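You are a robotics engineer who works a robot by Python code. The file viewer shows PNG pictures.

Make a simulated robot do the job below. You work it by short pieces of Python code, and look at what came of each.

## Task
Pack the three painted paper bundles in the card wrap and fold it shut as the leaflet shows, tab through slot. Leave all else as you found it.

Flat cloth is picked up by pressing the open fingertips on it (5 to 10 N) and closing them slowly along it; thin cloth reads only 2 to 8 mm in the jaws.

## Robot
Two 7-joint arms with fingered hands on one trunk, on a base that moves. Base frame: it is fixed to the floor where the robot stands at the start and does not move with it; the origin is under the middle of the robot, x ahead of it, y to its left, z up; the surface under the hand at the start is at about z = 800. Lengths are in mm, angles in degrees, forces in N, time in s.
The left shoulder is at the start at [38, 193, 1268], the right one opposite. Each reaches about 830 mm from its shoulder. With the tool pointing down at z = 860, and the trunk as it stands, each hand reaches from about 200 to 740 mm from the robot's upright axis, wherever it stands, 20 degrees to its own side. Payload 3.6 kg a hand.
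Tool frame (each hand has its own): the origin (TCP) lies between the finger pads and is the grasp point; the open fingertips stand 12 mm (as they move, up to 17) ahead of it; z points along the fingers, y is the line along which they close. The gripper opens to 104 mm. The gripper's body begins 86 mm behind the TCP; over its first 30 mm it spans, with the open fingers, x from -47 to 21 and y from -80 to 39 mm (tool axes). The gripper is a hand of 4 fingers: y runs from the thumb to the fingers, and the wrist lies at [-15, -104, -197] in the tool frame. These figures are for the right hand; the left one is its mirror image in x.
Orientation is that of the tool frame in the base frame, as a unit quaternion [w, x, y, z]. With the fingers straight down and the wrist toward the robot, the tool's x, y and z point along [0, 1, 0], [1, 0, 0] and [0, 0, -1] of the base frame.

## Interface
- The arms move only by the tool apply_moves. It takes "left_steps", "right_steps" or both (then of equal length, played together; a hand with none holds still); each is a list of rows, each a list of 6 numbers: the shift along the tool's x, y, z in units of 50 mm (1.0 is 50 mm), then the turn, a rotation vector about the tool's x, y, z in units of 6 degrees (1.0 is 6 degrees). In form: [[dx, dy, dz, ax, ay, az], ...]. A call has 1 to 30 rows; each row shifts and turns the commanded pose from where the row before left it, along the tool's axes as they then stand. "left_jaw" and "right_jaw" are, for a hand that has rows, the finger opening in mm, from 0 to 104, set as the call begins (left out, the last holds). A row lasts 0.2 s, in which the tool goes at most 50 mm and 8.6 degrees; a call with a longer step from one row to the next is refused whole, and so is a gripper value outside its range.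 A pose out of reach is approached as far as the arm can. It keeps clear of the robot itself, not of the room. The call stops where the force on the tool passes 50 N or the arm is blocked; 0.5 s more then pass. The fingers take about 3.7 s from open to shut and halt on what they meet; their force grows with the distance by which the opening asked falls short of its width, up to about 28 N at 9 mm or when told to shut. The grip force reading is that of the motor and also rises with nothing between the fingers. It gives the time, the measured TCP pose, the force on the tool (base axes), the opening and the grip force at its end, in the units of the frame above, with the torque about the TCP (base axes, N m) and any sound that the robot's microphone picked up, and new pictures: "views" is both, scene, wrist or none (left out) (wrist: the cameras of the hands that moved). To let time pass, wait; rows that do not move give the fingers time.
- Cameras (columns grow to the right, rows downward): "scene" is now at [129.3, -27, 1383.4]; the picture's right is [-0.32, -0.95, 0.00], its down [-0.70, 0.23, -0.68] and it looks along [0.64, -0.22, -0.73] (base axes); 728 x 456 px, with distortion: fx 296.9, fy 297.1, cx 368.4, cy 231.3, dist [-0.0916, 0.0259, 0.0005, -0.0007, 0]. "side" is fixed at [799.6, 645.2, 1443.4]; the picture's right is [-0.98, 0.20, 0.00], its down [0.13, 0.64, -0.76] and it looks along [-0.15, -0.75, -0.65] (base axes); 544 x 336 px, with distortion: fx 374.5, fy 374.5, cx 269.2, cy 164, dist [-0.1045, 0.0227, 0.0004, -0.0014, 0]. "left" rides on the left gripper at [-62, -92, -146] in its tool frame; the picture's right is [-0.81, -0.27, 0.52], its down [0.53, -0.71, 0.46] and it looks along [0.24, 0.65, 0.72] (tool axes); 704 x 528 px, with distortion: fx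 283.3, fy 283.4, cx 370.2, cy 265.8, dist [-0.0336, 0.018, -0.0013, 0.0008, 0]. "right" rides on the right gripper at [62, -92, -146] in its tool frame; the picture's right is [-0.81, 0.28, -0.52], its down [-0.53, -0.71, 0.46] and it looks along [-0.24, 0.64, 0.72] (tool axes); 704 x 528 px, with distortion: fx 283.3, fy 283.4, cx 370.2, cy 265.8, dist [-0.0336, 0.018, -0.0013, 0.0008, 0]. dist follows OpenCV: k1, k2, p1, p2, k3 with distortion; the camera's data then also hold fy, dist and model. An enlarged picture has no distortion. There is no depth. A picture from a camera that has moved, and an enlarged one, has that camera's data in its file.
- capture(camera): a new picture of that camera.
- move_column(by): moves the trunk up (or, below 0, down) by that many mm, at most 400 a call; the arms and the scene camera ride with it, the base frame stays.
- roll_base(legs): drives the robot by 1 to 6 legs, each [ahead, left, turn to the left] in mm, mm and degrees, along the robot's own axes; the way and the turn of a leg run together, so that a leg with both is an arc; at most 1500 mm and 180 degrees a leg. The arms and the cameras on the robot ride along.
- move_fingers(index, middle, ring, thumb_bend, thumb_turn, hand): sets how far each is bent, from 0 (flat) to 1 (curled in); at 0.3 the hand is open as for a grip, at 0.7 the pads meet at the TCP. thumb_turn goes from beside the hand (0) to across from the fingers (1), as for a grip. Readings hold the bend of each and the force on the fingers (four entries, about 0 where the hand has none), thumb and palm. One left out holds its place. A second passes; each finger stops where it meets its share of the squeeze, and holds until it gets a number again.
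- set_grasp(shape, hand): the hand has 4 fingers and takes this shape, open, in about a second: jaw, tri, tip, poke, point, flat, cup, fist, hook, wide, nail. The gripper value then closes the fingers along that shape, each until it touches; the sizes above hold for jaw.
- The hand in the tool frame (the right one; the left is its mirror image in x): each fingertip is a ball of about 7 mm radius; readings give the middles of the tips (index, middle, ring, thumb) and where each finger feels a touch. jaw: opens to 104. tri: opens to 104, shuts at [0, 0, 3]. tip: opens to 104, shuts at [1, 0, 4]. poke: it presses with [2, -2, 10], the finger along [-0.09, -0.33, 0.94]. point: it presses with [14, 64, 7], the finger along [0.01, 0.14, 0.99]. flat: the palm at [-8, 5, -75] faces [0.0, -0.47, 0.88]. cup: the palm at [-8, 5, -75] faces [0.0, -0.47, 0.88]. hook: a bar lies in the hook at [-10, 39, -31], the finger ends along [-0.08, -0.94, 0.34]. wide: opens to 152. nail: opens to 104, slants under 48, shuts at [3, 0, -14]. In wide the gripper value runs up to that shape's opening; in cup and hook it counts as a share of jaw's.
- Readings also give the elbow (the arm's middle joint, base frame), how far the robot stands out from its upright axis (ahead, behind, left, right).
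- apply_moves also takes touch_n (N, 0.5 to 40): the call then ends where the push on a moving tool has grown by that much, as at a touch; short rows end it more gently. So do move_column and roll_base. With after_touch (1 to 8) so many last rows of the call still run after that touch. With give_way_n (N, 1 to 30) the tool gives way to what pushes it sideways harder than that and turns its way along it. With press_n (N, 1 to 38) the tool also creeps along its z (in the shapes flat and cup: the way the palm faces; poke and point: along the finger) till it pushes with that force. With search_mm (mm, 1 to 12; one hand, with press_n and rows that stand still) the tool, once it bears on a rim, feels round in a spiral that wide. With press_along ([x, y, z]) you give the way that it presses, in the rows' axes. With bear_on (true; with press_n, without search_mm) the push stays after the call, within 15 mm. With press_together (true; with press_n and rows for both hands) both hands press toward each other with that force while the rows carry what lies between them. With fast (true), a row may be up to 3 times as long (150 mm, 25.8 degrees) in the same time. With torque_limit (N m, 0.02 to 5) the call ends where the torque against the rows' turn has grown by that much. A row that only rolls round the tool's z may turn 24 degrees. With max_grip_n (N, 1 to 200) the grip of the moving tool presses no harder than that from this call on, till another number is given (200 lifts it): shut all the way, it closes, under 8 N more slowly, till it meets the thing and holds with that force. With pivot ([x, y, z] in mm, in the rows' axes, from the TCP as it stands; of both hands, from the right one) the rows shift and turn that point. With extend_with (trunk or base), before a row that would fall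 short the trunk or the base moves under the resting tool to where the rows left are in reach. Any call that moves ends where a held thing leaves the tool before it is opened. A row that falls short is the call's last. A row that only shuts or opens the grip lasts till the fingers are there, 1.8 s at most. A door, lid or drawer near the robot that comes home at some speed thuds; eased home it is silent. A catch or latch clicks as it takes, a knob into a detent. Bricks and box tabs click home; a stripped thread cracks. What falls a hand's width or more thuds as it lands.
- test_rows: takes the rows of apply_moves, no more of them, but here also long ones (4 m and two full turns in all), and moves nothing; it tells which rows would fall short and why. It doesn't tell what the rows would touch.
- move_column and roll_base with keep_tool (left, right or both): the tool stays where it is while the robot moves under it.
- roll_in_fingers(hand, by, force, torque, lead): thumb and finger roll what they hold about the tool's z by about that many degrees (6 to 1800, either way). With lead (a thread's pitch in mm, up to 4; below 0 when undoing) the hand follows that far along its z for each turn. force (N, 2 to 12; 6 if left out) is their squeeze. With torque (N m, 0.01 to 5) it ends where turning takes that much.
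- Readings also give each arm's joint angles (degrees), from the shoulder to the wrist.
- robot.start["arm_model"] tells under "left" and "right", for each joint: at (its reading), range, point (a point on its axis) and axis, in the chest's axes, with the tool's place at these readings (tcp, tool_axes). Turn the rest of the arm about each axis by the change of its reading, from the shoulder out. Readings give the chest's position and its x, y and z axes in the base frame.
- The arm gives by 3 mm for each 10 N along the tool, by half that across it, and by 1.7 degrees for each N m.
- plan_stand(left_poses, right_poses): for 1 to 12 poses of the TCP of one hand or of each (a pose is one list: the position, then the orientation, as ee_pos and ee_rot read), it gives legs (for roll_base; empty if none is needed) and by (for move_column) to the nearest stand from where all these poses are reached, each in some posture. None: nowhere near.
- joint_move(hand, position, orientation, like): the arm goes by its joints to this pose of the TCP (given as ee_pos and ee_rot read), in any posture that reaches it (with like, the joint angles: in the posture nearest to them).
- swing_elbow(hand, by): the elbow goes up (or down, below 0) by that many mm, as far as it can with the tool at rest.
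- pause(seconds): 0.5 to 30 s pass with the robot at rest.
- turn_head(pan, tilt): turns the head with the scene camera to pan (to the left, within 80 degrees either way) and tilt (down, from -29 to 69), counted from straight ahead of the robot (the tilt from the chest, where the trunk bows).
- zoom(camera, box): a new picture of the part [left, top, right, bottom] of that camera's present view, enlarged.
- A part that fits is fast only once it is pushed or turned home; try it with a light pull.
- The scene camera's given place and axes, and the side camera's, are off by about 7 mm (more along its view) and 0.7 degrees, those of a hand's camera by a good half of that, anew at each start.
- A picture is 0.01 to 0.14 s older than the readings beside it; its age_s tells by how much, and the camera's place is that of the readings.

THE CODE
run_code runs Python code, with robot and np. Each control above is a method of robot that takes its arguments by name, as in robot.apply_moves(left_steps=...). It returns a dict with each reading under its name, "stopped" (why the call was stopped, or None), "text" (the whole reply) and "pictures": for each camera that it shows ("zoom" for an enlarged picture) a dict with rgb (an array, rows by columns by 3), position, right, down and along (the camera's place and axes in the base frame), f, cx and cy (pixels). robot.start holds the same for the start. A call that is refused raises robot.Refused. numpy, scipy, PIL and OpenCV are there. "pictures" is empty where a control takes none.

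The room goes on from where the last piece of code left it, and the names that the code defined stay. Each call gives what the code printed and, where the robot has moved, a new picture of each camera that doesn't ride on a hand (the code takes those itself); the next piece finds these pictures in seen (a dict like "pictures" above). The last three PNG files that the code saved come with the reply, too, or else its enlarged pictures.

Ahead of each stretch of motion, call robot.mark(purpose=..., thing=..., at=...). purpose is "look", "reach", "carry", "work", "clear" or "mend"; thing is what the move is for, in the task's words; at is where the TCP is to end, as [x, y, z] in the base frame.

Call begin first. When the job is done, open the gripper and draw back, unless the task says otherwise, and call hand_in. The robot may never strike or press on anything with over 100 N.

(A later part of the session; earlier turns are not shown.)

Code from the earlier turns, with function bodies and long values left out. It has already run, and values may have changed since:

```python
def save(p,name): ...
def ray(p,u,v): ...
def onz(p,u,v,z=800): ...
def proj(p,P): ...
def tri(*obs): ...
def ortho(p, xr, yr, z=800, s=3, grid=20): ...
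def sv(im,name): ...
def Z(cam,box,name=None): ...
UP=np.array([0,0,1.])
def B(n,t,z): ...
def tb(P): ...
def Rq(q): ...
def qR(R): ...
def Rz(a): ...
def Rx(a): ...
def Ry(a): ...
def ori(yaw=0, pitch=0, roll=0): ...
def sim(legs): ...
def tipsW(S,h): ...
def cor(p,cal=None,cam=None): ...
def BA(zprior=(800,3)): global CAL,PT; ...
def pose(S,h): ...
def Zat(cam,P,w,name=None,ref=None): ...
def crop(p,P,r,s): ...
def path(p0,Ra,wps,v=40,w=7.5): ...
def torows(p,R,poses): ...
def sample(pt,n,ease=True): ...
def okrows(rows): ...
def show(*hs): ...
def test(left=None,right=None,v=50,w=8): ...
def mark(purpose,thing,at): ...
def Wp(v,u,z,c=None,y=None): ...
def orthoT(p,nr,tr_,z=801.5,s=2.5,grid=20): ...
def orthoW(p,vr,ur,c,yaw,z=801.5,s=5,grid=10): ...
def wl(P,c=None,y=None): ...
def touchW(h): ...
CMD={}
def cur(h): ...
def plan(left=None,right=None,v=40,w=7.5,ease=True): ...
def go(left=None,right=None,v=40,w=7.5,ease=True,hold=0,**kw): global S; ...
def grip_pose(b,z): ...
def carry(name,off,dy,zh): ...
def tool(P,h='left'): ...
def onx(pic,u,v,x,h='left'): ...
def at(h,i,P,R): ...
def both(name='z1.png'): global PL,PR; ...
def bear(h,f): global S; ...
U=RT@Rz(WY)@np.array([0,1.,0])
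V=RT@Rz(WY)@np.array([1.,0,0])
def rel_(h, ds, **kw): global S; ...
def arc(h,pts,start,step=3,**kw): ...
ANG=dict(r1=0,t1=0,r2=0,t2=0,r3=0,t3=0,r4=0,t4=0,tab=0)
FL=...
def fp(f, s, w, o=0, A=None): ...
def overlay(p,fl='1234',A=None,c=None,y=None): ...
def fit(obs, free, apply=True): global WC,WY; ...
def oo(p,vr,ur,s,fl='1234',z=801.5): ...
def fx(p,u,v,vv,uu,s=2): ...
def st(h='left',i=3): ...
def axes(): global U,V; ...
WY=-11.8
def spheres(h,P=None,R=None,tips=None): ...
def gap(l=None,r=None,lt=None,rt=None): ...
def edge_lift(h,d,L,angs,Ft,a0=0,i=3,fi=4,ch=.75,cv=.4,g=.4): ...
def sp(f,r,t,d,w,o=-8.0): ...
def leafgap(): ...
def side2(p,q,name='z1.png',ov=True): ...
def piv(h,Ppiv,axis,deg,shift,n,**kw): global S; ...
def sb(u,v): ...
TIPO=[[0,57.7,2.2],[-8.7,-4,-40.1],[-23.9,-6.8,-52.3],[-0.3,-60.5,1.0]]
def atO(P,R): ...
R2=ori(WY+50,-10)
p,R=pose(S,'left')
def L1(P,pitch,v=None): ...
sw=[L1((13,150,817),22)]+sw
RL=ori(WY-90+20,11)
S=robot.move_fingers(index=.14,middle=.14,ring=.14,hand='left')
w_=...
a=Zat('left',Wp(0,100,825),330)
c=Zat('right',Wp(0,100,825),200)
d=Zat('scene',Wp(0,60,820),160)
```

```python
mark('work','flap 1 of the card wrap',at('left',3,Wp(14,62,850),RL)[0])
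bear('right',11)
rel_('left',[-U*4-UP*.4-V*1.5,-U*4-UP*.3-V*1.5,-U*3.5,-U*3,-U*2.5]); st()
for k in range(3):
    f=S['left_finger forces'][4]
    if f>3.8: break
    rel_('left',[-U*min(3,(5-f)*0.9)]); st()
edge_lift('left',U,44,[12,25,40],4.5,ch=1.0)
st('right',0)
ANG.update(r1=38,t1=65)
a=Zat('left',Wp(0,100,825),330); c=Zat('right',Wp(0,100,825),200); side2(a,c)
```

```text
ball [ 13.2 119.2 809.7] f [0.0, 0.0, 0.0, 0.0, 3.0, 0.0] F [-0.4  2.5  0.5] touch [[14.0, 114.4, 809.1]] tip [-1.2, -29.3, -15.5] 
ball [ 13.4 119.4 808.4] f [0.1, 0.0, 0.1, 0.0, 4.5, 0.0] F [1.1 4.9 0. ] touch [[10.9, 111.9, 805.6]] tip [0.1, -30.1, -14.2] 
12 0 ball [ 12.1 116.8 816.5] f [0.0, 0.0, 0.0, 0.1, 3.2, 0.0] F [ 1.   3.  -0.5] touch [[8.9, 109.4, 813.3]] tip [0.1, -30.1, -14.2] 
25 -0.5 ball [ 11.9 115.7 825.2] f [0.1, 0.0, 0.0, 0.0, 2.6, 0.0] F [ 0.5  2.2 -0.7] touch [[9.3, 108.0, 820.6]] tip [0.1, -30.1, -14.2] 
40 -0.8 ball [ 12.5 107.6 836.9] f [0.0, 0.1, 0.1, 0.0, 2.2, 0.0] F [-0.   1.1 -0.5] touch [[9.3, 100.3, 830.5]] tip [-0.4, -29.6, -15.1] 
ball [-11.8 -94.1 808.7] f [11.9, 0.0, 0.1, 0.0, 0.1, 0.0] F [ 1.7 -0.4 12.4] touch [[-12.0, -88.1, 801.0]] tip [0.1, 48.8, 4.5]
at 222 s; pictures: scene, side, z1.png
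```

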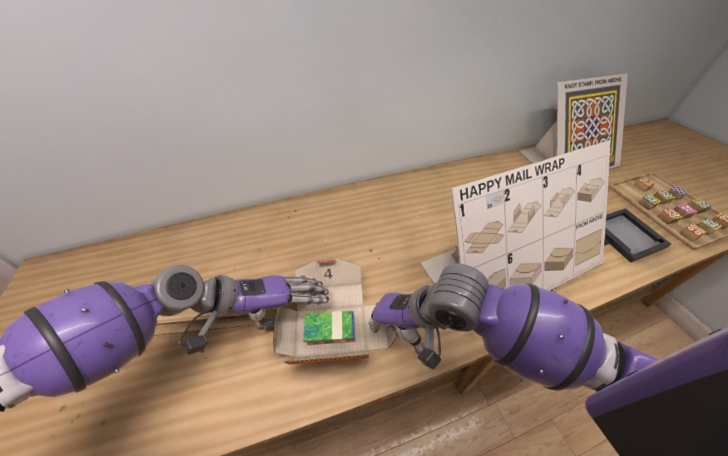

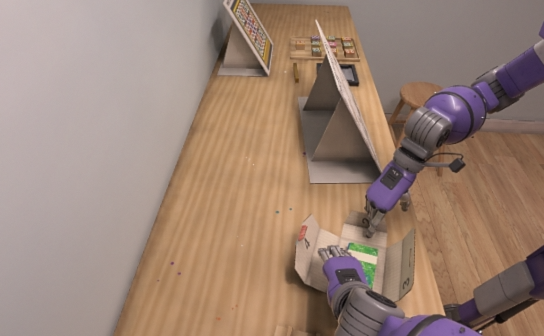

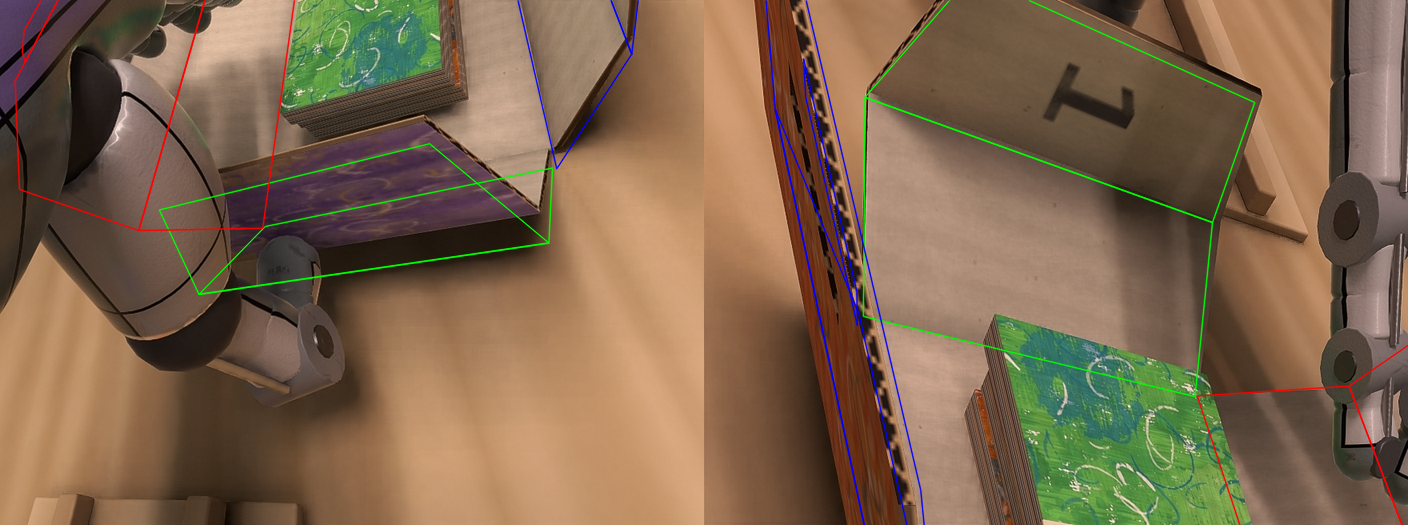

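```python
b=Zat('side',Wp(0,-30,820),170); d=Zat('scene',Wp(0,0,820),200)
fit([(a,540,211,'1',43.5,-48.7,-.75),(a,424,119,'1',78,-36.5,-.75),(a,551,150,'1',0,-48.7,0),(c,868-704,93,'1',43.5,-48.7,0),(c,1262-704,95,'1',78,36.5,.75)],['r1','t1','pose'],False)
side2(d,b,'z2.png')
WC=tb(Wp(0.3,-3.8,0))[:2]
def sweep(h,i,pts,Rs,**kw):
    # pts: wrap-frame positions for fingertip i (first = where it is taken to be now); Rs: orientations
    global S
    tip=np.array(S[h+'_fingertips'][i]); poses=[(Wp(*P)-R_@tip,R_) for P,R_ in zip(pts,Rs)]
    pt=path(*poses[0],poses[1:],kw.pop('v',6),3); n=min(30,int(np.ceil(pt[0][-1])))
    S=robot.apply_moves(**{h+'_steps':torows(*poses[0],sample(pt,n,False))},**kw); CMD.pop(h,None)
b0=wl(tipsW(S,'left')[3]); print(b0)
c0_=np.array([0,100.3+3.8-70.5,830.5-800.75]); rad=np.hypot(*c0_[1:]); a0=np.degrees(np.arctan2(c0_[2],c0_[1])); print(rad,a0)
def cp(a_,r_,off): return (12.5,70.5+r_*np.cos(np.radians(a_))+off[0],800.75+r_*np.sin(np.radians(a_))+off[1])
sweep('left',3,[b0,cp(58,rad-1,(6.8,6.6)),cp(75,rad-1.6,(6.3,6.9))],[ori(WY-70,11),ori(WY-74,9),ori(WY-78,7)]); st()
ANG.update(r1=72,t1=65)
a=Zat('left',Wp(0,80,835),330); c=Zat('right',Wp(0,80,835),200); side2(a,c)
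```

```text
{'r1': 44.0, 't1': 54.2} [452.1 394. ] -12.59 res mm [1.  0.2 1.7 1.7 0.6]
[ 12.2 111.4 836.9]
44.87786202572489 41.52221348020184
ball [ 13.5  85.9 852.2] f [0.0, 0.0, 0.0, 0.0, 4.6, 0.0] F [-0.4  2.   4.4] touch [[13.8, 80.4, 844.8]] tip [-0.1, -28.7, -15.5]
at 227 s; pictures: scene, side, z2.png, z1.png
```

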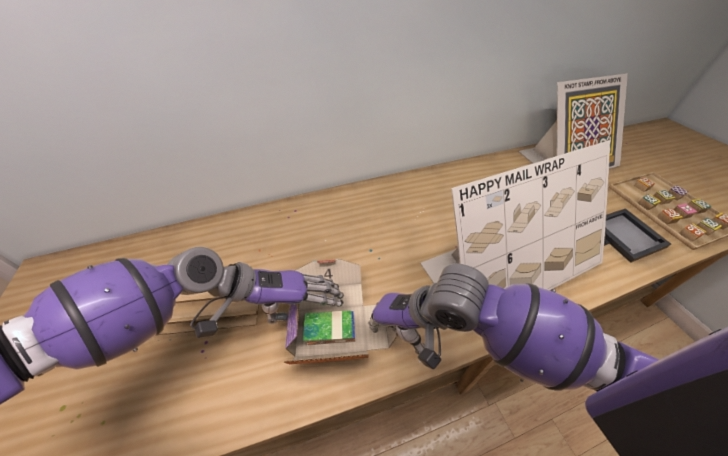

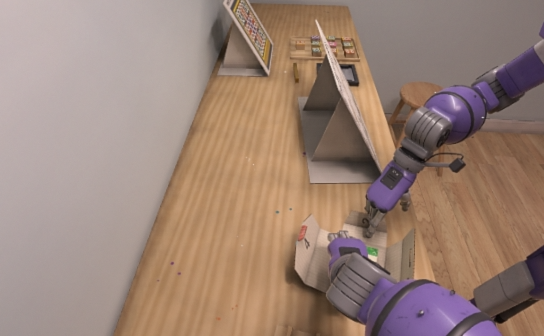

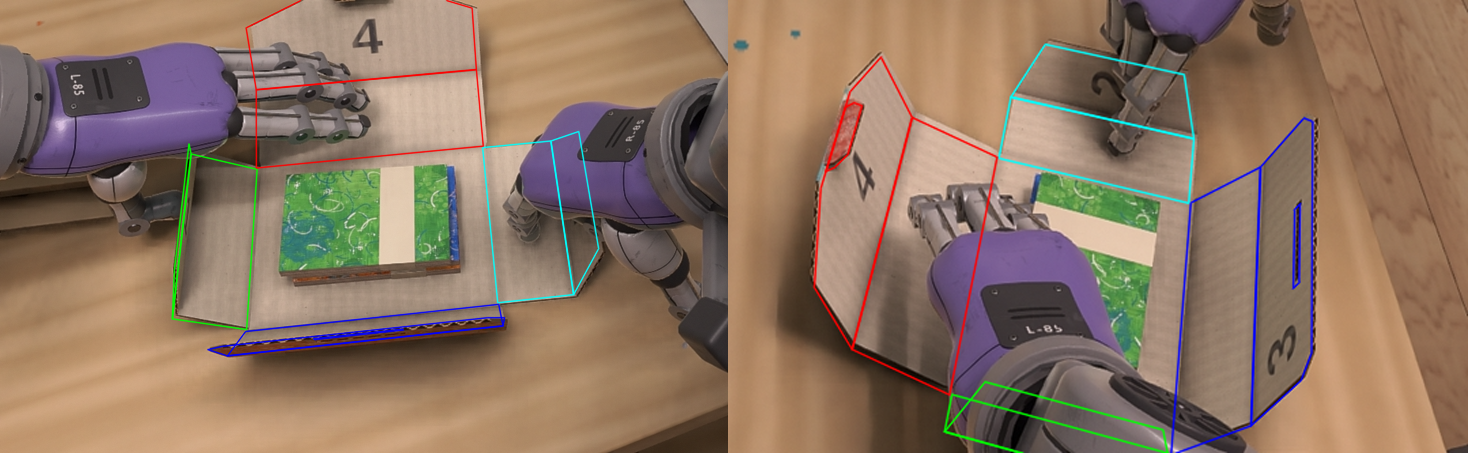

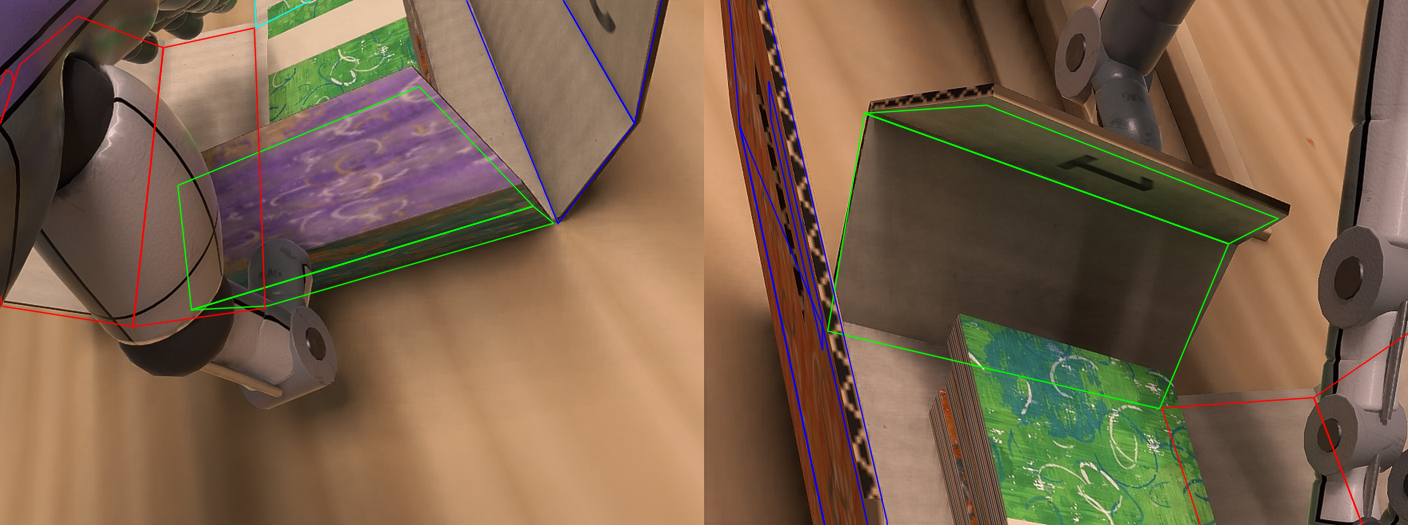

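```python
b0=wl(tipsW(S,'left')[3]); rad=45.1
def cp(a_,r_,off): return (13.5,70.5+r_*np.cos(np.radians(a_))+off[0],800.75+r_*np.sin(np.radians(a_))+off[1])
print(gap(l=at('left',3,Wp(*cp(104,rad,(5,7.7))),ori(WY-84,4))))
sweep('left',3,[b0,cp(90,rad,(5.3,7.5)),cp(103,rad,(5.1,7.7))],[ori(WY-78,7),ori(WY-81,5.5),ori(WY-84,4)]); st()
ANG.update(r1=103,t1=56)
a=Zat('left',Wp(0,70,835),330); c=Zat('right',Wp(0,70,835),200); side2(a,c)
```

```text
(32.4, 'f0tip', 'f0')
ball [ 13.   66.8 850.2] f [0.1, 0.0, 0.0, 0.1, 0.5, 0.0] F [-0.6  0.  -0.4] touch [[14.8, 61.8, 842.3]] tip [-0.1, -28.7, -15.5]
at 231 s; pictures: scene, side, z1.png
```

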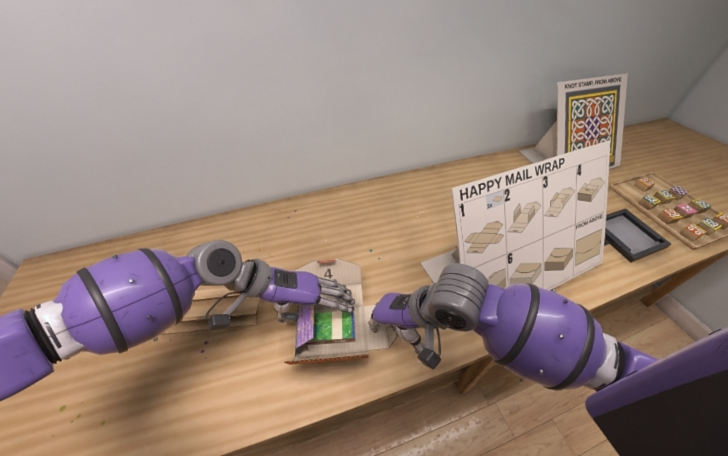

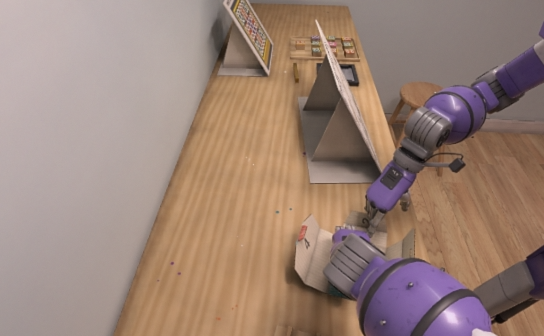

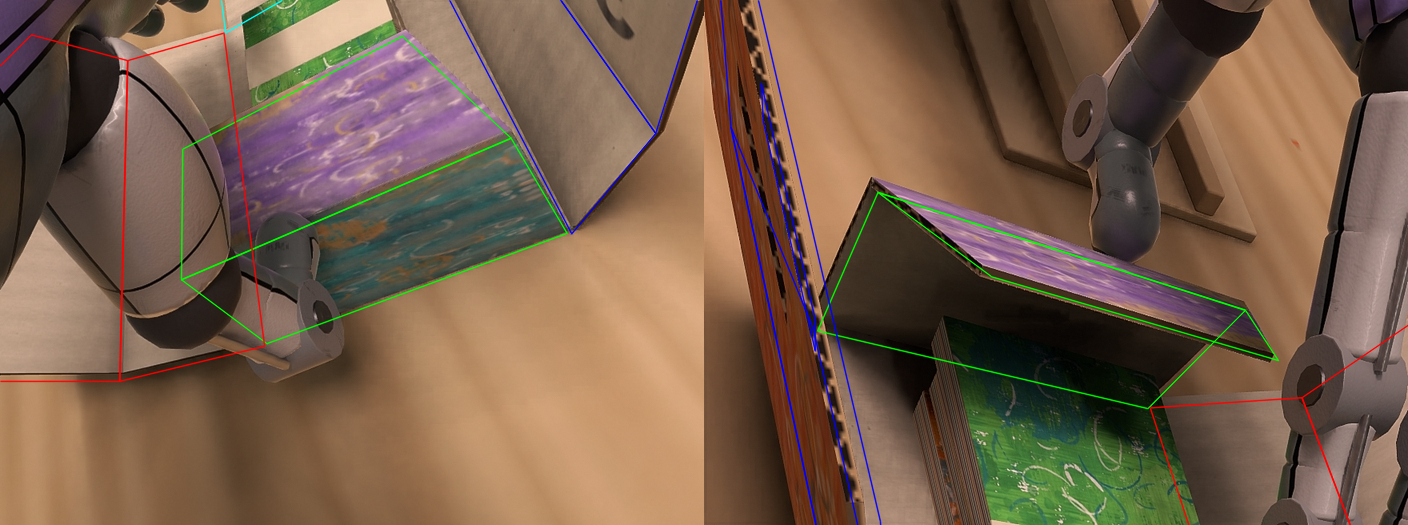

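```python
fit([(a,510,132,'1',43.5,-48.7,-.75),(a,406,30,'1',78,-36.5,-.75),(a,570,232,'1',0,-48.7,-.75),(c,872-704,178,'1',43.5,-48.7,-.75),(c,984-704,267,'1',78,-36.5,-.75),(c,1276-704,354,'1',78,36.5,-.75)],['r1','t1','pose'],False)
rel_('left',[UP*2-U*.7]*4); st()
a=Zat('left',Wp(0,70,835),330); c=Zat('right',Wp(0,70,835),200); ANG.update(r1=90,t1=65); side2(a,c)
```

```text
{'r1': 101.6, 't1': 56.7} [449.7 392.1] -13.99 res mm [2.  0.2 0.5 1.5 0.4 0.4]
ball [ 12.3  64.5 856.7] f [0.0, 0.0, 0.0, 0.1, 0.6, 0.0] F [-0.2 -0.2 -0.1] touch [[16.1, 58.5, 849.0]] tip [-0.1, -28.7, -15.5]
at 235 s; pictures: scene, side, z1.png
```

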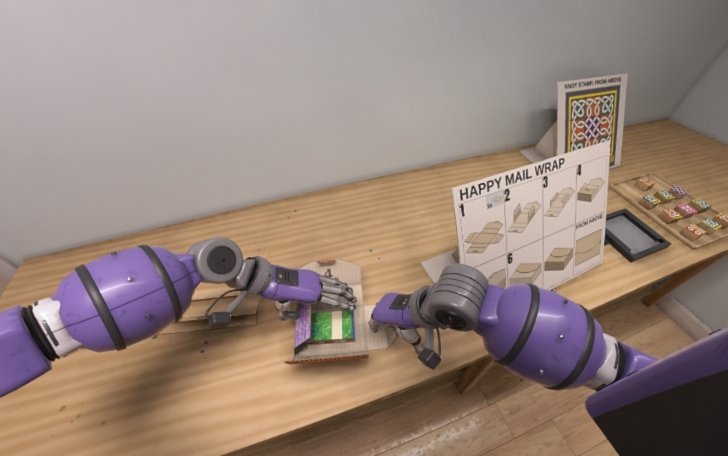

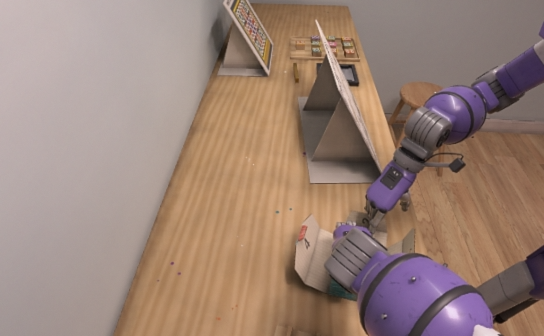

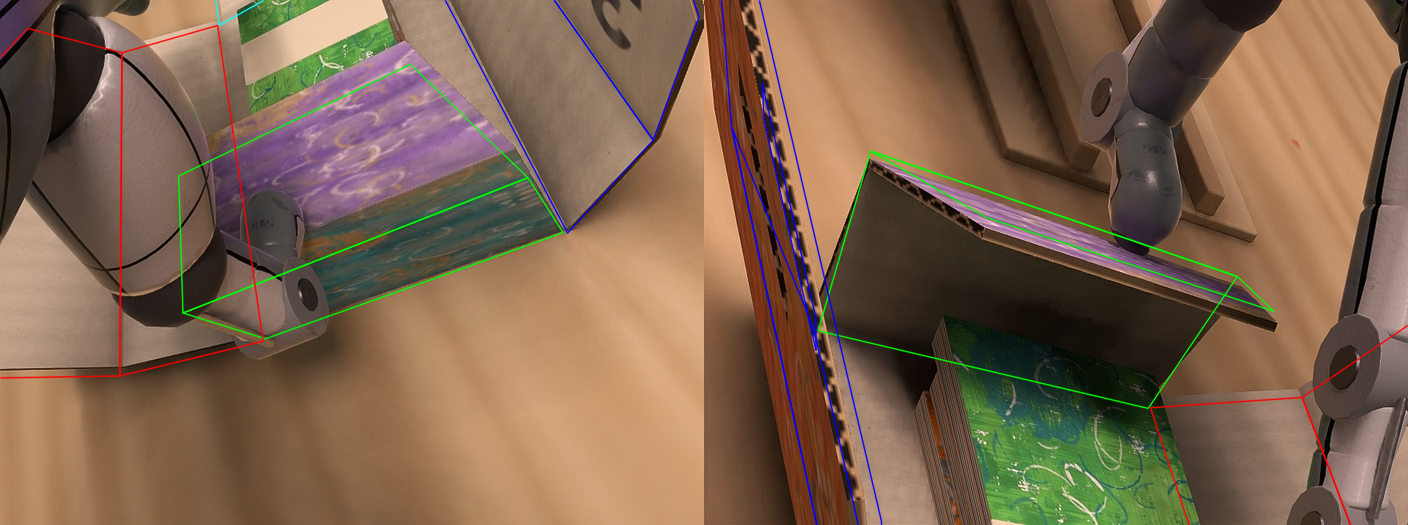

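```python
rel_('left',[UP*2+U*.3]*2); st()
b0=wl(tipsW(S,'left')[3])
arc('left',[(b0[0],b0[1]-1.5,b0[2]-3),(b0[0],b0[1]-2.5,854.2)],b0,step=2); st()
a=Zat('left',Wp(0,70,835),330); c=Zat('right',Wp(0,70,835),200); ANG.update(r1=90,t1=88); side2(a,c)
d=Zat('scene',Wp(0,0,820),170); sv(overlay(d),'z2.png'); print(wl(tipsW(S,'left')))
```

```text
ball [ 11.1  63.4 860.4] f [0.0, 0.0, 0.0, 0.1, 0.3, 0.0] F [-0.4  0.  -0.6] touch [[14.7, 56.9, 852.4]] tip [-0.1, -28.7, -15.5] 
ball [ 12.7  61.9 855.2] f [0.1, 0.0, 0.0, 0.0, 1.6, 0.1] F [-0.8 -0.3  2. ] touch [[15.3, 56.7, 846.5]] tip [-0.3, -27.8, -15.5] 
[[ 14.6 -47.8 856.6]
 [ 35.8 -50.6 852.2]
 [ 53.9 -44.5 858. ]
 [ 12.7  61.9 855.2]]
at 240 s; pictures: scene, side, z1.png, z2.png
```

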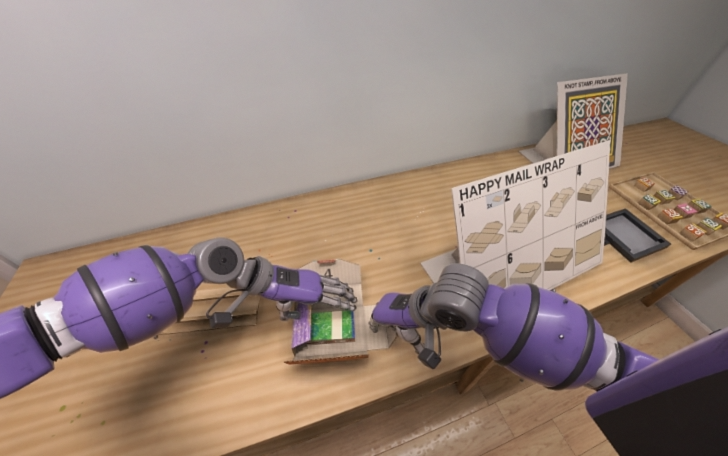

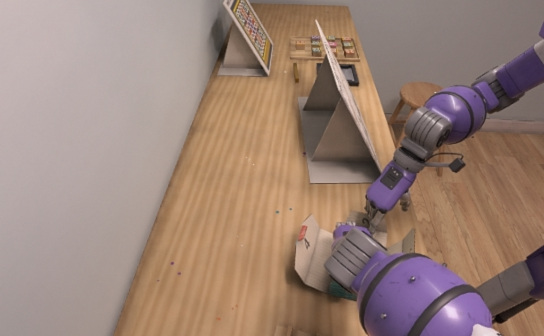

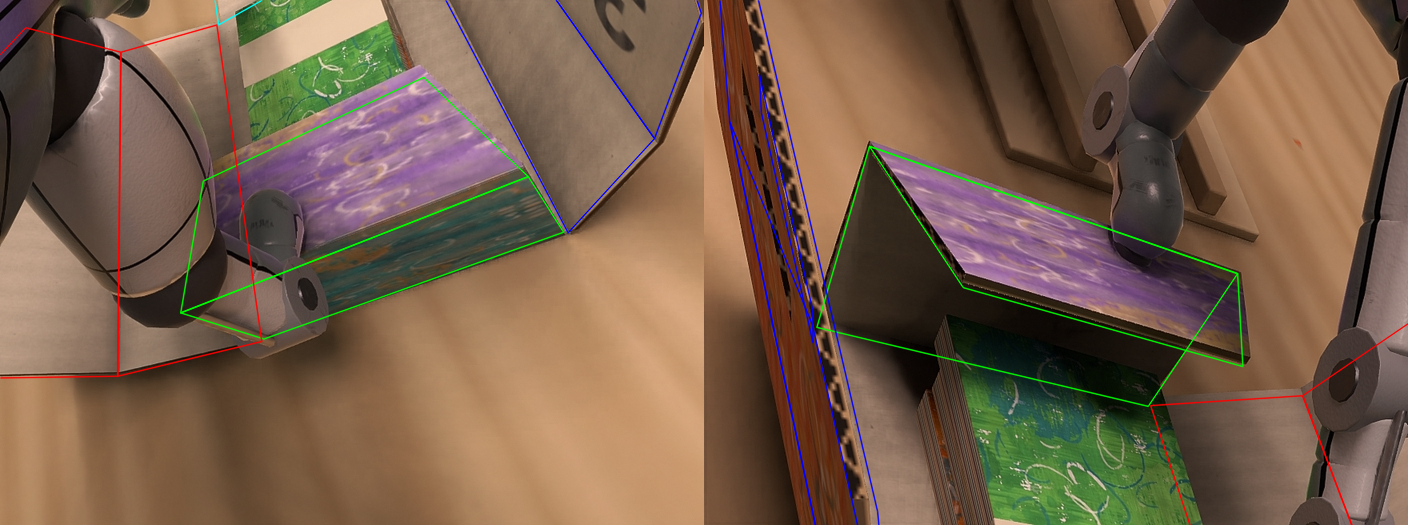

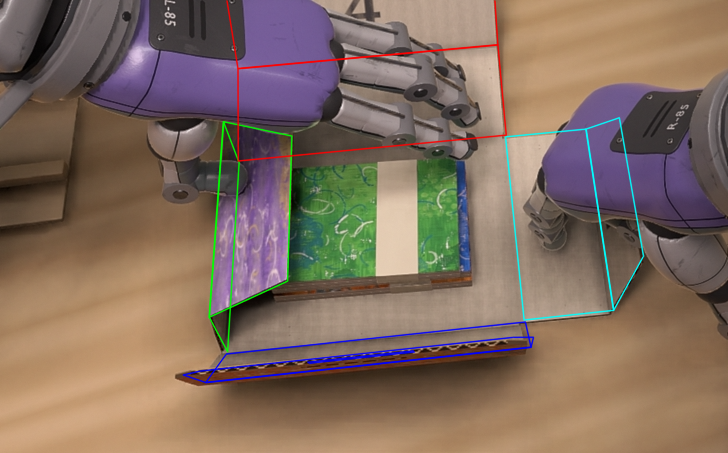

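```python
fit([(d,209,313,'1',43.5,-48.7,-.75),(d,287,280,'1',78,-36.5,-.75),(d,613,312,'2',43.5,-48.7,.75),(d,641,256,'2',78,-36.5,.75),(d,505,137,'2',0,48.7,.75),(d,525,322,'2',0,-48.7,.75),(d,175,376,'3',89,71,0),(a,568,234,'1',0,-48.7,-.75),(c,868-704,142,'1',43.5,-48.7,-.75),(c,962-704,274,'1',78,-36.5,-.75)],['r1','t1','t2','t3','pose']); axes()
mark('work','card wrap',pose(S,'left')[0]-UP*3)
S=robot.move_fingers(index=.38,middle=.40,ring=.40,hand='left'); print(S['left_bend'])
if S['left_bend'][1]<.38: S=robot.pause(seconds=1.0)
print(S['left_bend'],S['left_fingertips']); tl=wl(tipsW(S,'left')); print(tl); st()
R=pose(S,'left')[1]
dp=np.degrees((tl[0][2]-834.5)/(57-tl[0][1])); print(dp)
piv('left',Wp(15,57,846.5),-R[:,0],-dp,np.zeros(3),4); st(); print(wl(tipsW(S,'left')))
a=Zat('left',Wp(0,40,835),400); c=Zat('right',Wp(0,30,835),260); side2(a,c)
```

```text
{'r1': 91.3, 't1': 83.8, 't2': 65.1, 't3': 18.5} [451.6 393.7] -13.66 res mm [1.9 0.4 0.4 1.1 0.2 1.3 2.2 0.9 0.4 1. ]
[0.35, 0.34, 0.36, 0.43, 1.0]
[0.38, 0.4, 0.4, 0.43, 1.0] [[-5.6, 48.6, 3.4], [11.4, 45.4, 5.1], [28.3, 46.5, 0.7], [-0.3, -27.8, -15.5]]
[[ 15.9 -16.  842.2]
 [ 32.5 -11.2 840.1]
 [ 49.4 -10.1 844.5]
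 [ 13.   61.7 855.3]]
ball [ 13.   61.7 855.3] f [0.0, 0.0, 0.1, 0.0, 1.3, 0.0] F [-0.1  0.6  1.4] touch [[10.7, 58.6, 847.3]] tip [-0.3, -27.8, -15.5] 
6.032845889174825
ball [ 12.3  59.5 855.3] f [0.1, 0.0, 0.0, 0.0, 1.0, 0.0] F [-0.2  0.6  1.2] touch [[7.3, 54.0, 846.9]] tip [-0.3, -27.8, -15.5] 
[[ 15.3 -16.4 834.1]
 [ 31.8 -11.3 832.5]
 [ 48.8 -10.7 836.8]
 [ 12.3  59.5 855.3]]
at 245 s; pictures: scene, side, z1.png
```

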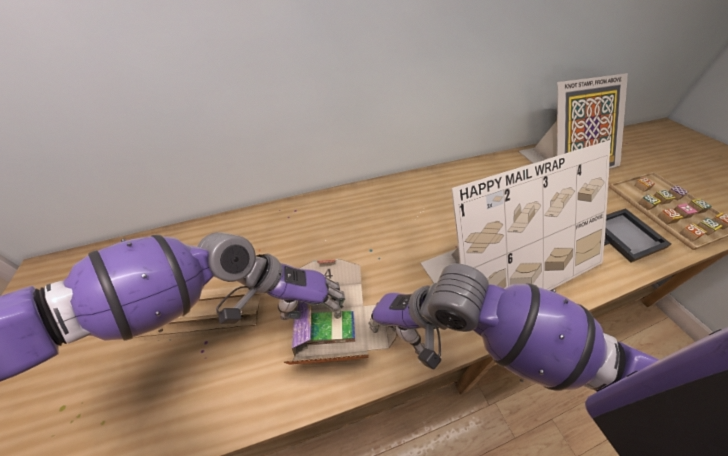

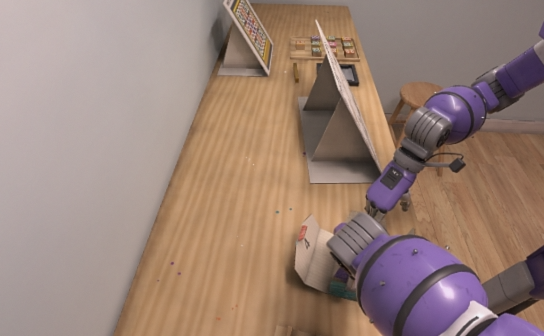

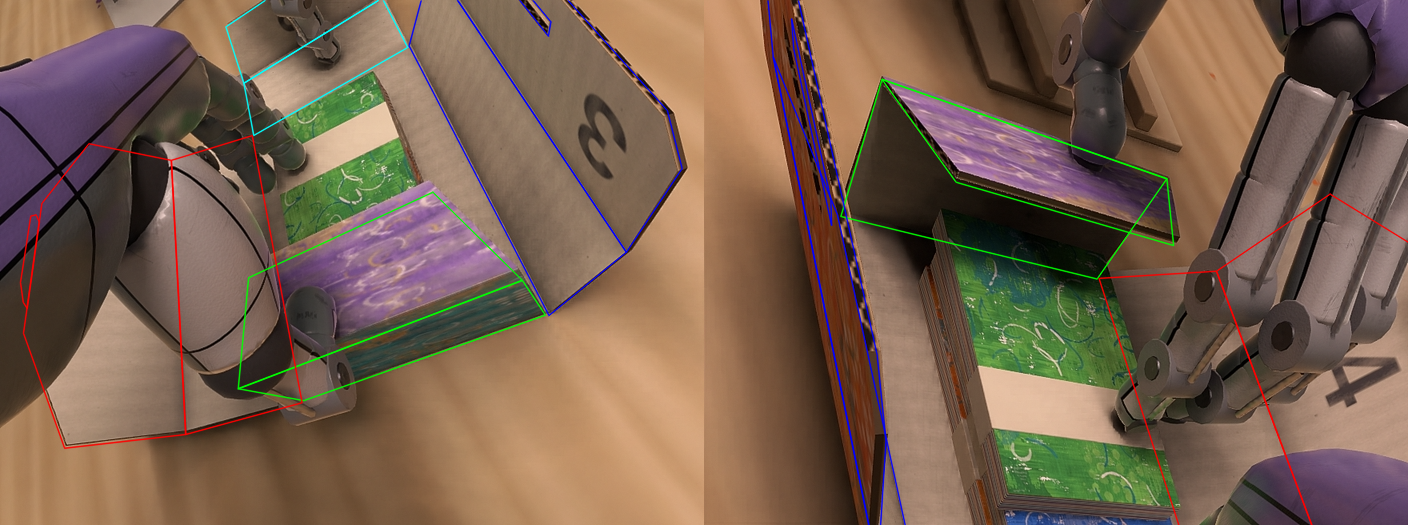

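```python
bear('left',9); st('left',3); print(wl(tipsW(S,'left')))
CMD.pop('right',None); p,R=pose(S,'right')
R2=ori(WY+55,-6)
w_=[(p+UP*15,R,12),atO(Wp(-8,-100,850),R2)+(16,),atO(Wp(-8,-138,850),R2)+(16,),atO(Wp(-8,-147,830),R2)+(12,),atO(Wp(-8,-138,816),R2)+(8,)]
print([tb(x[0]+x[1]@np.array([-15,-104,-197])) for x in w_]); print([tb(x[0]+x[1]@np.array(TIPO[3])) for x in w_])
mark('reach','flap 2 of the card wrap',w_[-1][0])
go(right=w_); st('right',0); st('left',3); print(leafgap(),wl(tipsW(S,'right')))
a=Zat('left',Wp(0,-60,835),300); c=Zat('right',Wp(0,-60,825),400); side2(a,c); d=Zat('scene',Wp(0,-30,820),190); sv(overlay(d),'z2.png')
```

```text
ball [ 12.3  56.8 855.2] f [0.0, 8.6, 0.0, 0.1, 1.4, 0.0] F [-1.6  0.4 10.2] touch [[26.8, -15.0, 825.5], [10.5, 56.5, 846.6]] tip [-0.3, -27.8, -15.5] 
[[ 14.8 -19.3 834.6]
 [ 31.4 -14.3 833. ]
 [ 48.3 -13.7 837.3]
 [ 12.3  56.8 855.2]]
[array([ 332.5,  225.1, 1046.6]), array([ 325. ,  194.7, 1065. ]), array([ 316. ,  157.8, 1065. ]), array([ 313.9,  149. , 1045. ]), array([ 316. ,  157.8, 1031. ])]
[array([333. , 244.1, 844.2]), array([332.2, 220.6, 863.5]), array([323.3, 183.7, 863.5]), array([321.1, 175. , 843.5]), array([323.3, 183.7, 829.5])]
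ball [ -10.  -139.3  813.1] f [0.0, 0.1, 0.0, 0.0, 0.0, 0.1] F [0.5 0.3 1. ] touch [] tip [-0.1, 57.9, 1.3] 
ball [ 11.7  57.  854.1] f [7.4, 0.0, 0.0, 0.1, 2.7, 0.1] F [ 1.4 -0.  10.7] touch [[12.2, -25.7, 826.8], [11.8, 58.5, 846.4]] tip [-2.4, -27.9, -15.2] 
(52, 'palm') [[ -10.  -139.3  813.1]
 [ -33.8 -189.   867.9]
 [ -22.7 -200.2  876.9]
 [ -77.  -235.2  827.8]]
at 252 s; pictures: scene, side, z1.png, z2.png
```

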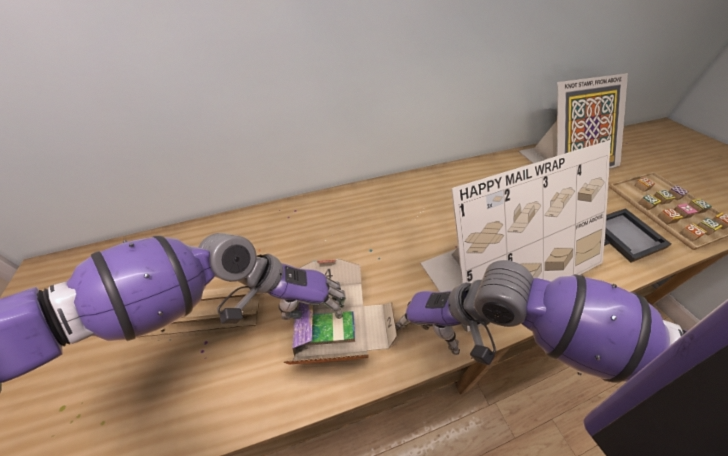

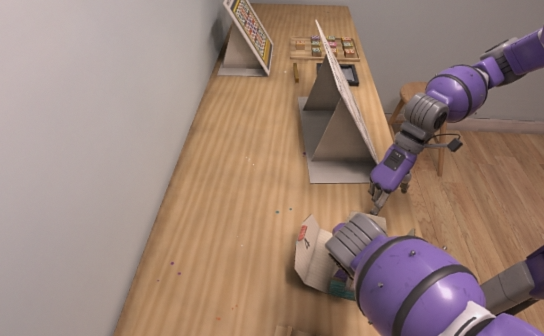

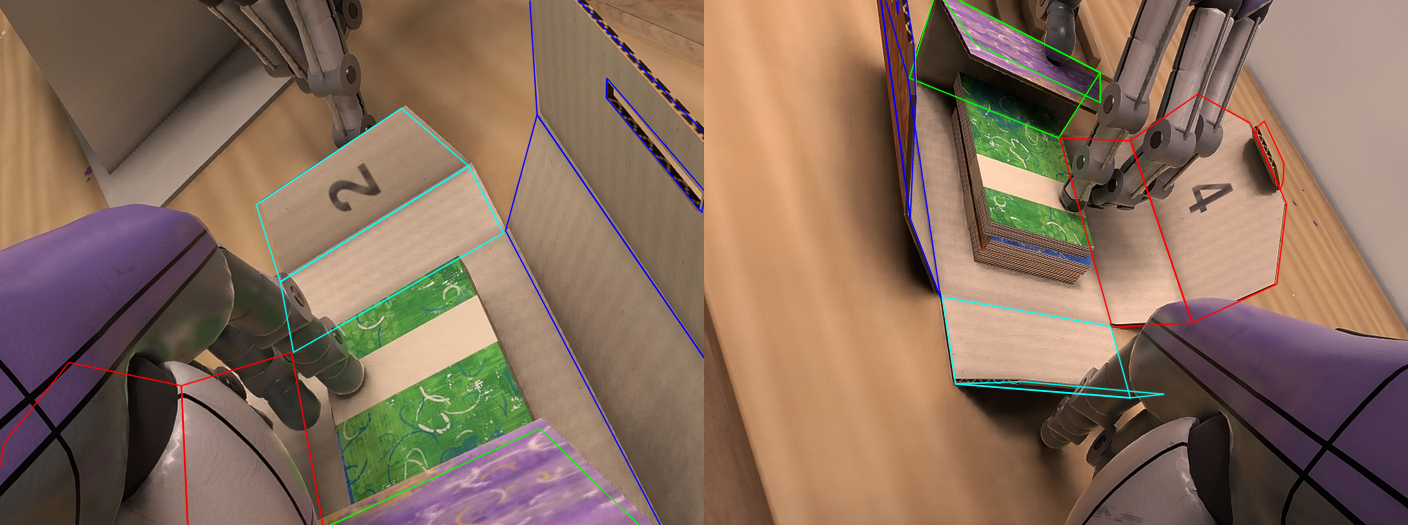

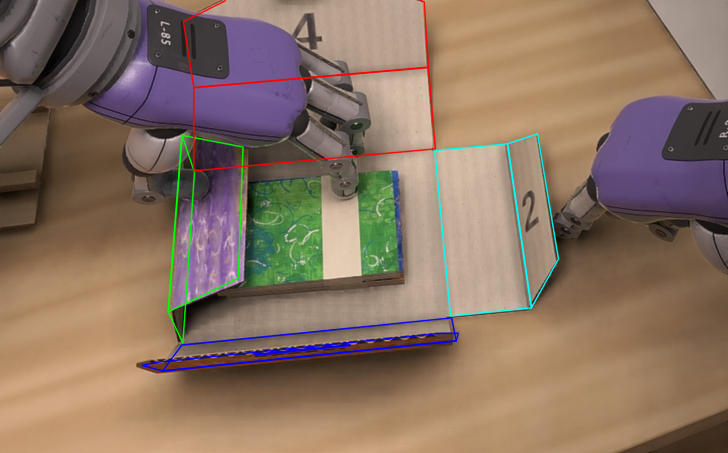

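```python
CMD.pop('right',None)
mark('work','flap 2 of the card wrap',atO(Wp(-10,-66,853),R2)[0])
rel_('right',[U*5,U*5,U*4,U*3,U*2.5]); st('right',0)
for k in range(3):
    f=S['right_finger forces'][0]
    if f>3.2: break
    rel_('right',[U*min(2.5,(4.5-f)*0.9)]); st('right',0)
edge_lift('right',-U,44.1,[19,32,47],3.5,a0=7,i=0,fi=0,ch=.8)
st('left',3)
ANG.update(r2=40,t2=90,r1=95,t1=84)
a=Zat('left',Wp(0,-60,835),300); c=Zat('right',Wp(0,-60,825),400); side2(a,c); d=Zat('scene',Wp(0,-30,820),190); sv(overlay(d),'z2.png')
```

```text
ball [  -9.5 -123.   810.5] f [1.0, 0.0, 0.0, 0.0, 0.0, 0.0] F [ 0.9 -0.9  0.9] touch [[-8.6, -115.3, 812.5]] tip [0.4, 56.6, 2.9] 
ball [ -10.3 -120.2  810.1] f [3.6, 0.0, 0.0, 0.0, 0.0, 0.0] F [-0.4 -3.4  0.5] touch [[-9.9, -112.3, 805.9]] tip [-0.3, 56.0, 3.4] 
19 0.0 ball [ -14.  -119.8  818.7] f [0.6, 0.0, 0.1, 0.1, 0.0, 0.0] F [-0.3 -1.4 -1. ] touch [[-13.1, -112.0, 820.8]] tip [1.2, 52.4, 4.0] 
32 -1.2 ball [ -15.6 -118.6  826.6] f [0.4, 0.0, 0.1, 0.0, 0.0, 0.0] F [ 0.  -0.7  0.2] touch [[-15.8, -109.1, 838.8]] tip [0.1, 49.0, 4.0] 
47 -1.2 ball [ -15.1 -112.3  833.6] f [0.6, 0.0, 0.0, 0.0, 0.1, 0.1] F [ 0.8 -0.9  1.4] touch [[-15.2, -104.2, 832.6]] tip [0.0, 47.0, 5.0] 
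ball [ 14.1  58.2 853.7] f [8.2, 0.1, 0.0, 0.0, 1.9, 0.0] F [ 0.7 -1.8  9.8] touch [[13.5, -21.9, 826.0], [12.9, 59.0, 845.7]] tip [-1.0, -27.9, -15.2]
at 259 s; pictures: scene, side, z1.png, z2.png
```

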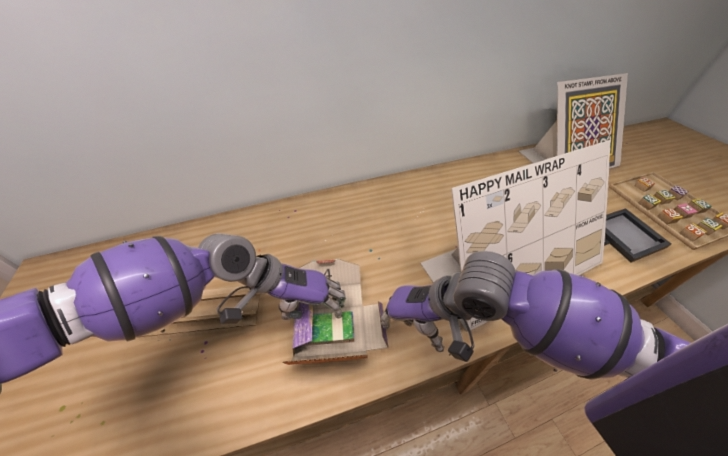

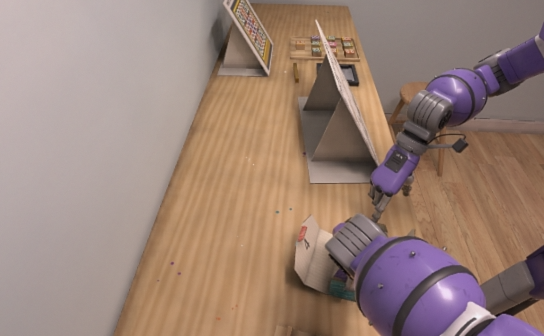

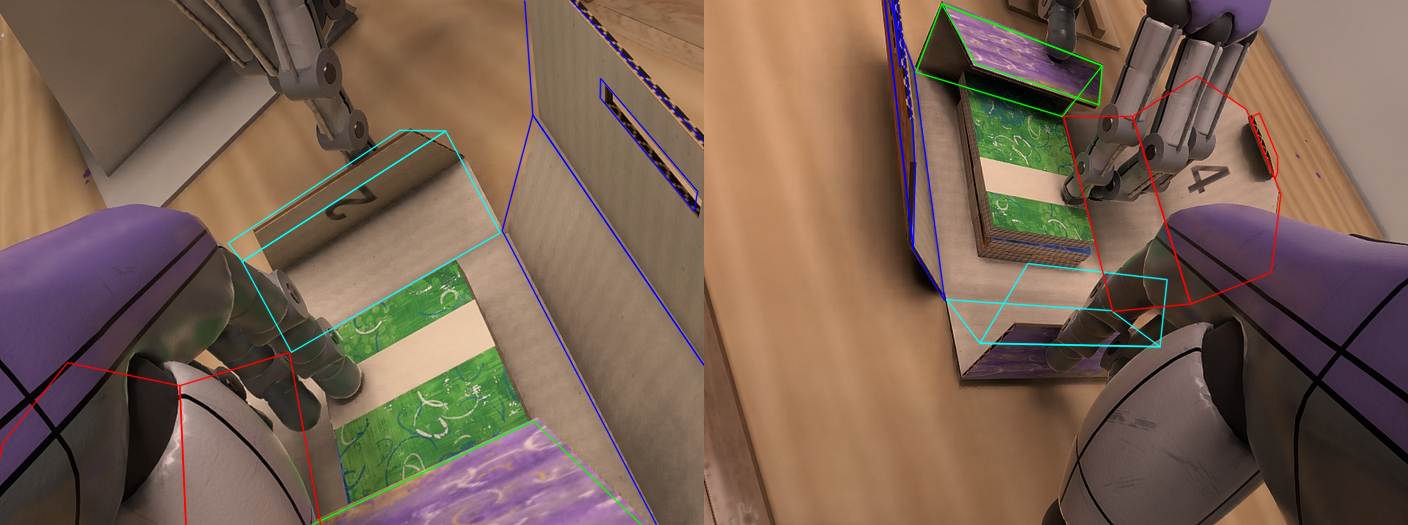

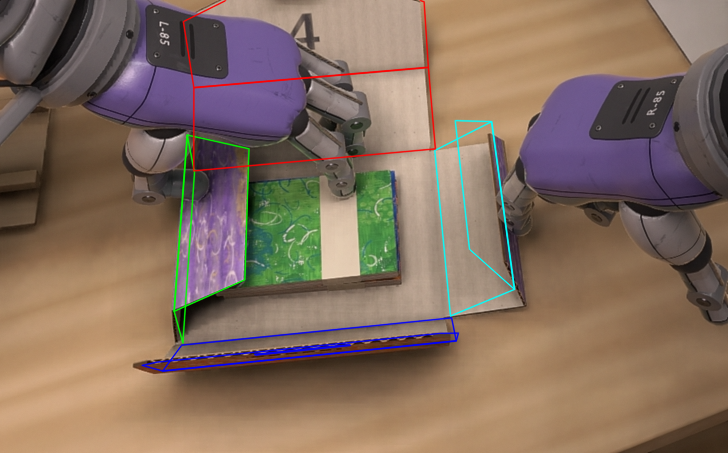

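```python
CMD.pop('right',None)
R2=ori(WY-10,-6,15)
w_=[atO(Wp(-10,-128,830),ori(WY+45,-6,2)),atO(Wp(-12,-140,821),ori(WY+15,-6,9)),atO(Wp(-12,-135,811),R2)]
sw=[atO(Wp(*sp('2',r,t,d_,-12,-7)),R2) for r,t,d_ in [(0,100,7),(40,90,3),(90,70,0),(105,70,0)]]
test(right=w_+sw); print([gap(r=x) for x in sw]); print([wl(x[0]+x[1]@np.array(TIPO[3])) for x in w_+sw])
mark('mend','flap 2 of the card wrap',w_[-1][0])
go(right=w_,v=8,w=6); st('right',0); st('left',3)
ANG.update(r2=3,t2=65)
a=Zat('left',Wp(0,-60,835),300); c=Zat('right',Wp(0,-90,825),400); side2(a,c)
```

```text
every row is in reach
right fingertips at the last pose, as now bent (base frame): [[494.0, 212.0, 844.0], [438.0, 229.0, 897.0], [425.0, 217.0, 901.0], [404.0, 283.0, 859.0]]
[(91.0, 'f1', 'f0'), (78.0, 'f1', 'f0'), (52.1, 'f0', 'f0tip'), (42.8, 'f0', 'f0tip')]
[array([ -92.8, -211.3,  843.5]), array([-125.3, -170.9,  834.5]), array([-127.8, -115.2,  824.4]), array([-127.8,  -99.9,  822.3]), array([-127.8,  -87.5,  848.9]), array([-127.8,  -57.7,  857.7]), array([-127.8,  -46.2,  858. ])]
ball [ -10.5 -138.6  811.3] f [0.1, 0.0, 0.0, 0.1, 0.0, 0.1] F [-0.   0.2  0. ] touch [] tip [-0.5, 58.7, 1.9] 
ball [ 13.   58.7 852.2] f [2.6, 0.0, 0.0, 0.0, 5.1, 0.1] F [ 1.4 -0.   6.9] touch [[12.8, -26.0, 825.5], [9.4, 62.2, 844.3]] tip [-1.0, -27.9, -15.2]
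at 265 s; pictures: scene, side, z1.png
```

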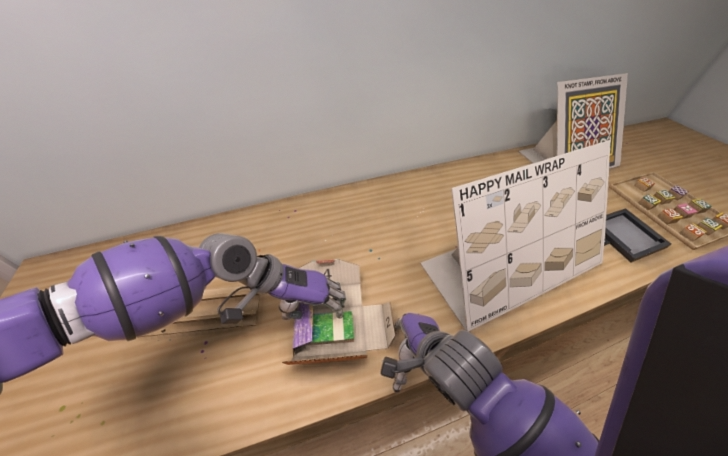

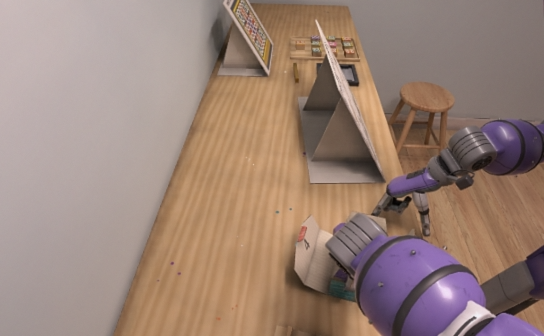

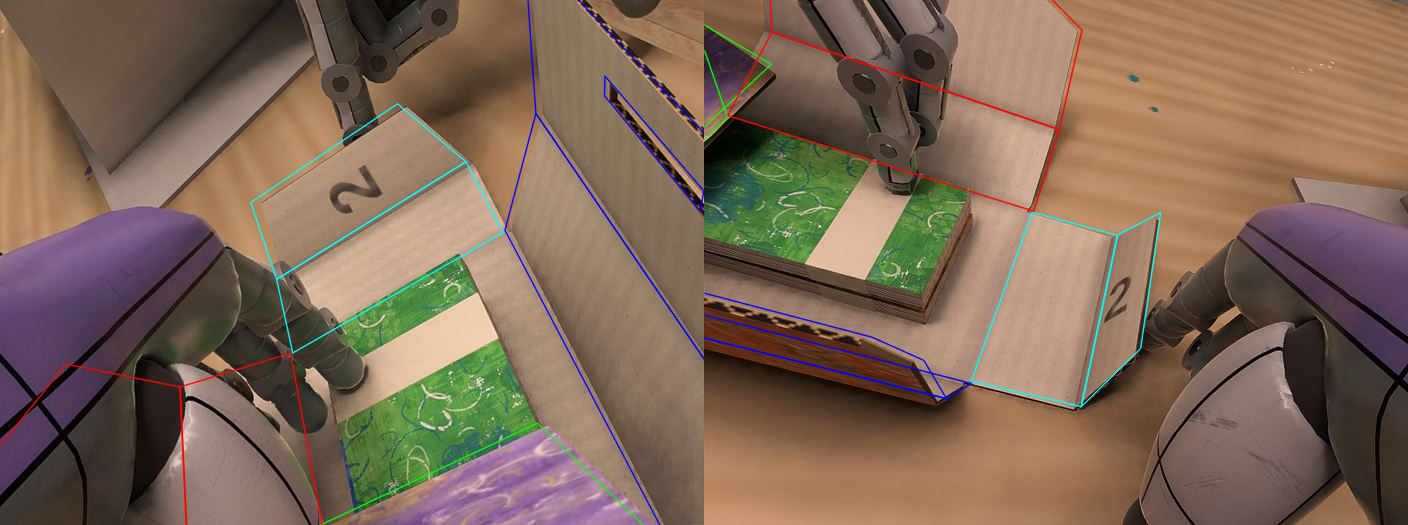

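```python
print(FL)
print([wl(p+R@np.array(TIPO[0])) for p,R,*_ in sw])
both('z1.png')
p=Zat('scene',Wp(0,0,830),260,'z2.png'); q=Zat('side',Wp(0,0,830),220,'z3.png')
```

```text
{'1': (array([0., 1., 0.]), array([1., 0., 0.]), 70.5, [43.5, 34.5]), '2': (array([ 0., -1.,  0.]), array([1., 0., 0.]), 70.5, [43.5, 34.5]), '3': (array([-1.,  0.,  0.]), array([0., 1., 0.]), 49.7, [46.6, 50.7]), '4': (array([1., 0., 0.]), array([0., 1., 0.]), 49.7, [49.3, 63.5, 13])}
[array([ -12. , -119.7,  808.9]), array([ -12. , -107.3,  835.5]), array([-12. , -77.5, 844.2]), array([-12. , -66. , 844.6])]
at 265 s; pictures: z1.png, z2.png, z3.png
```

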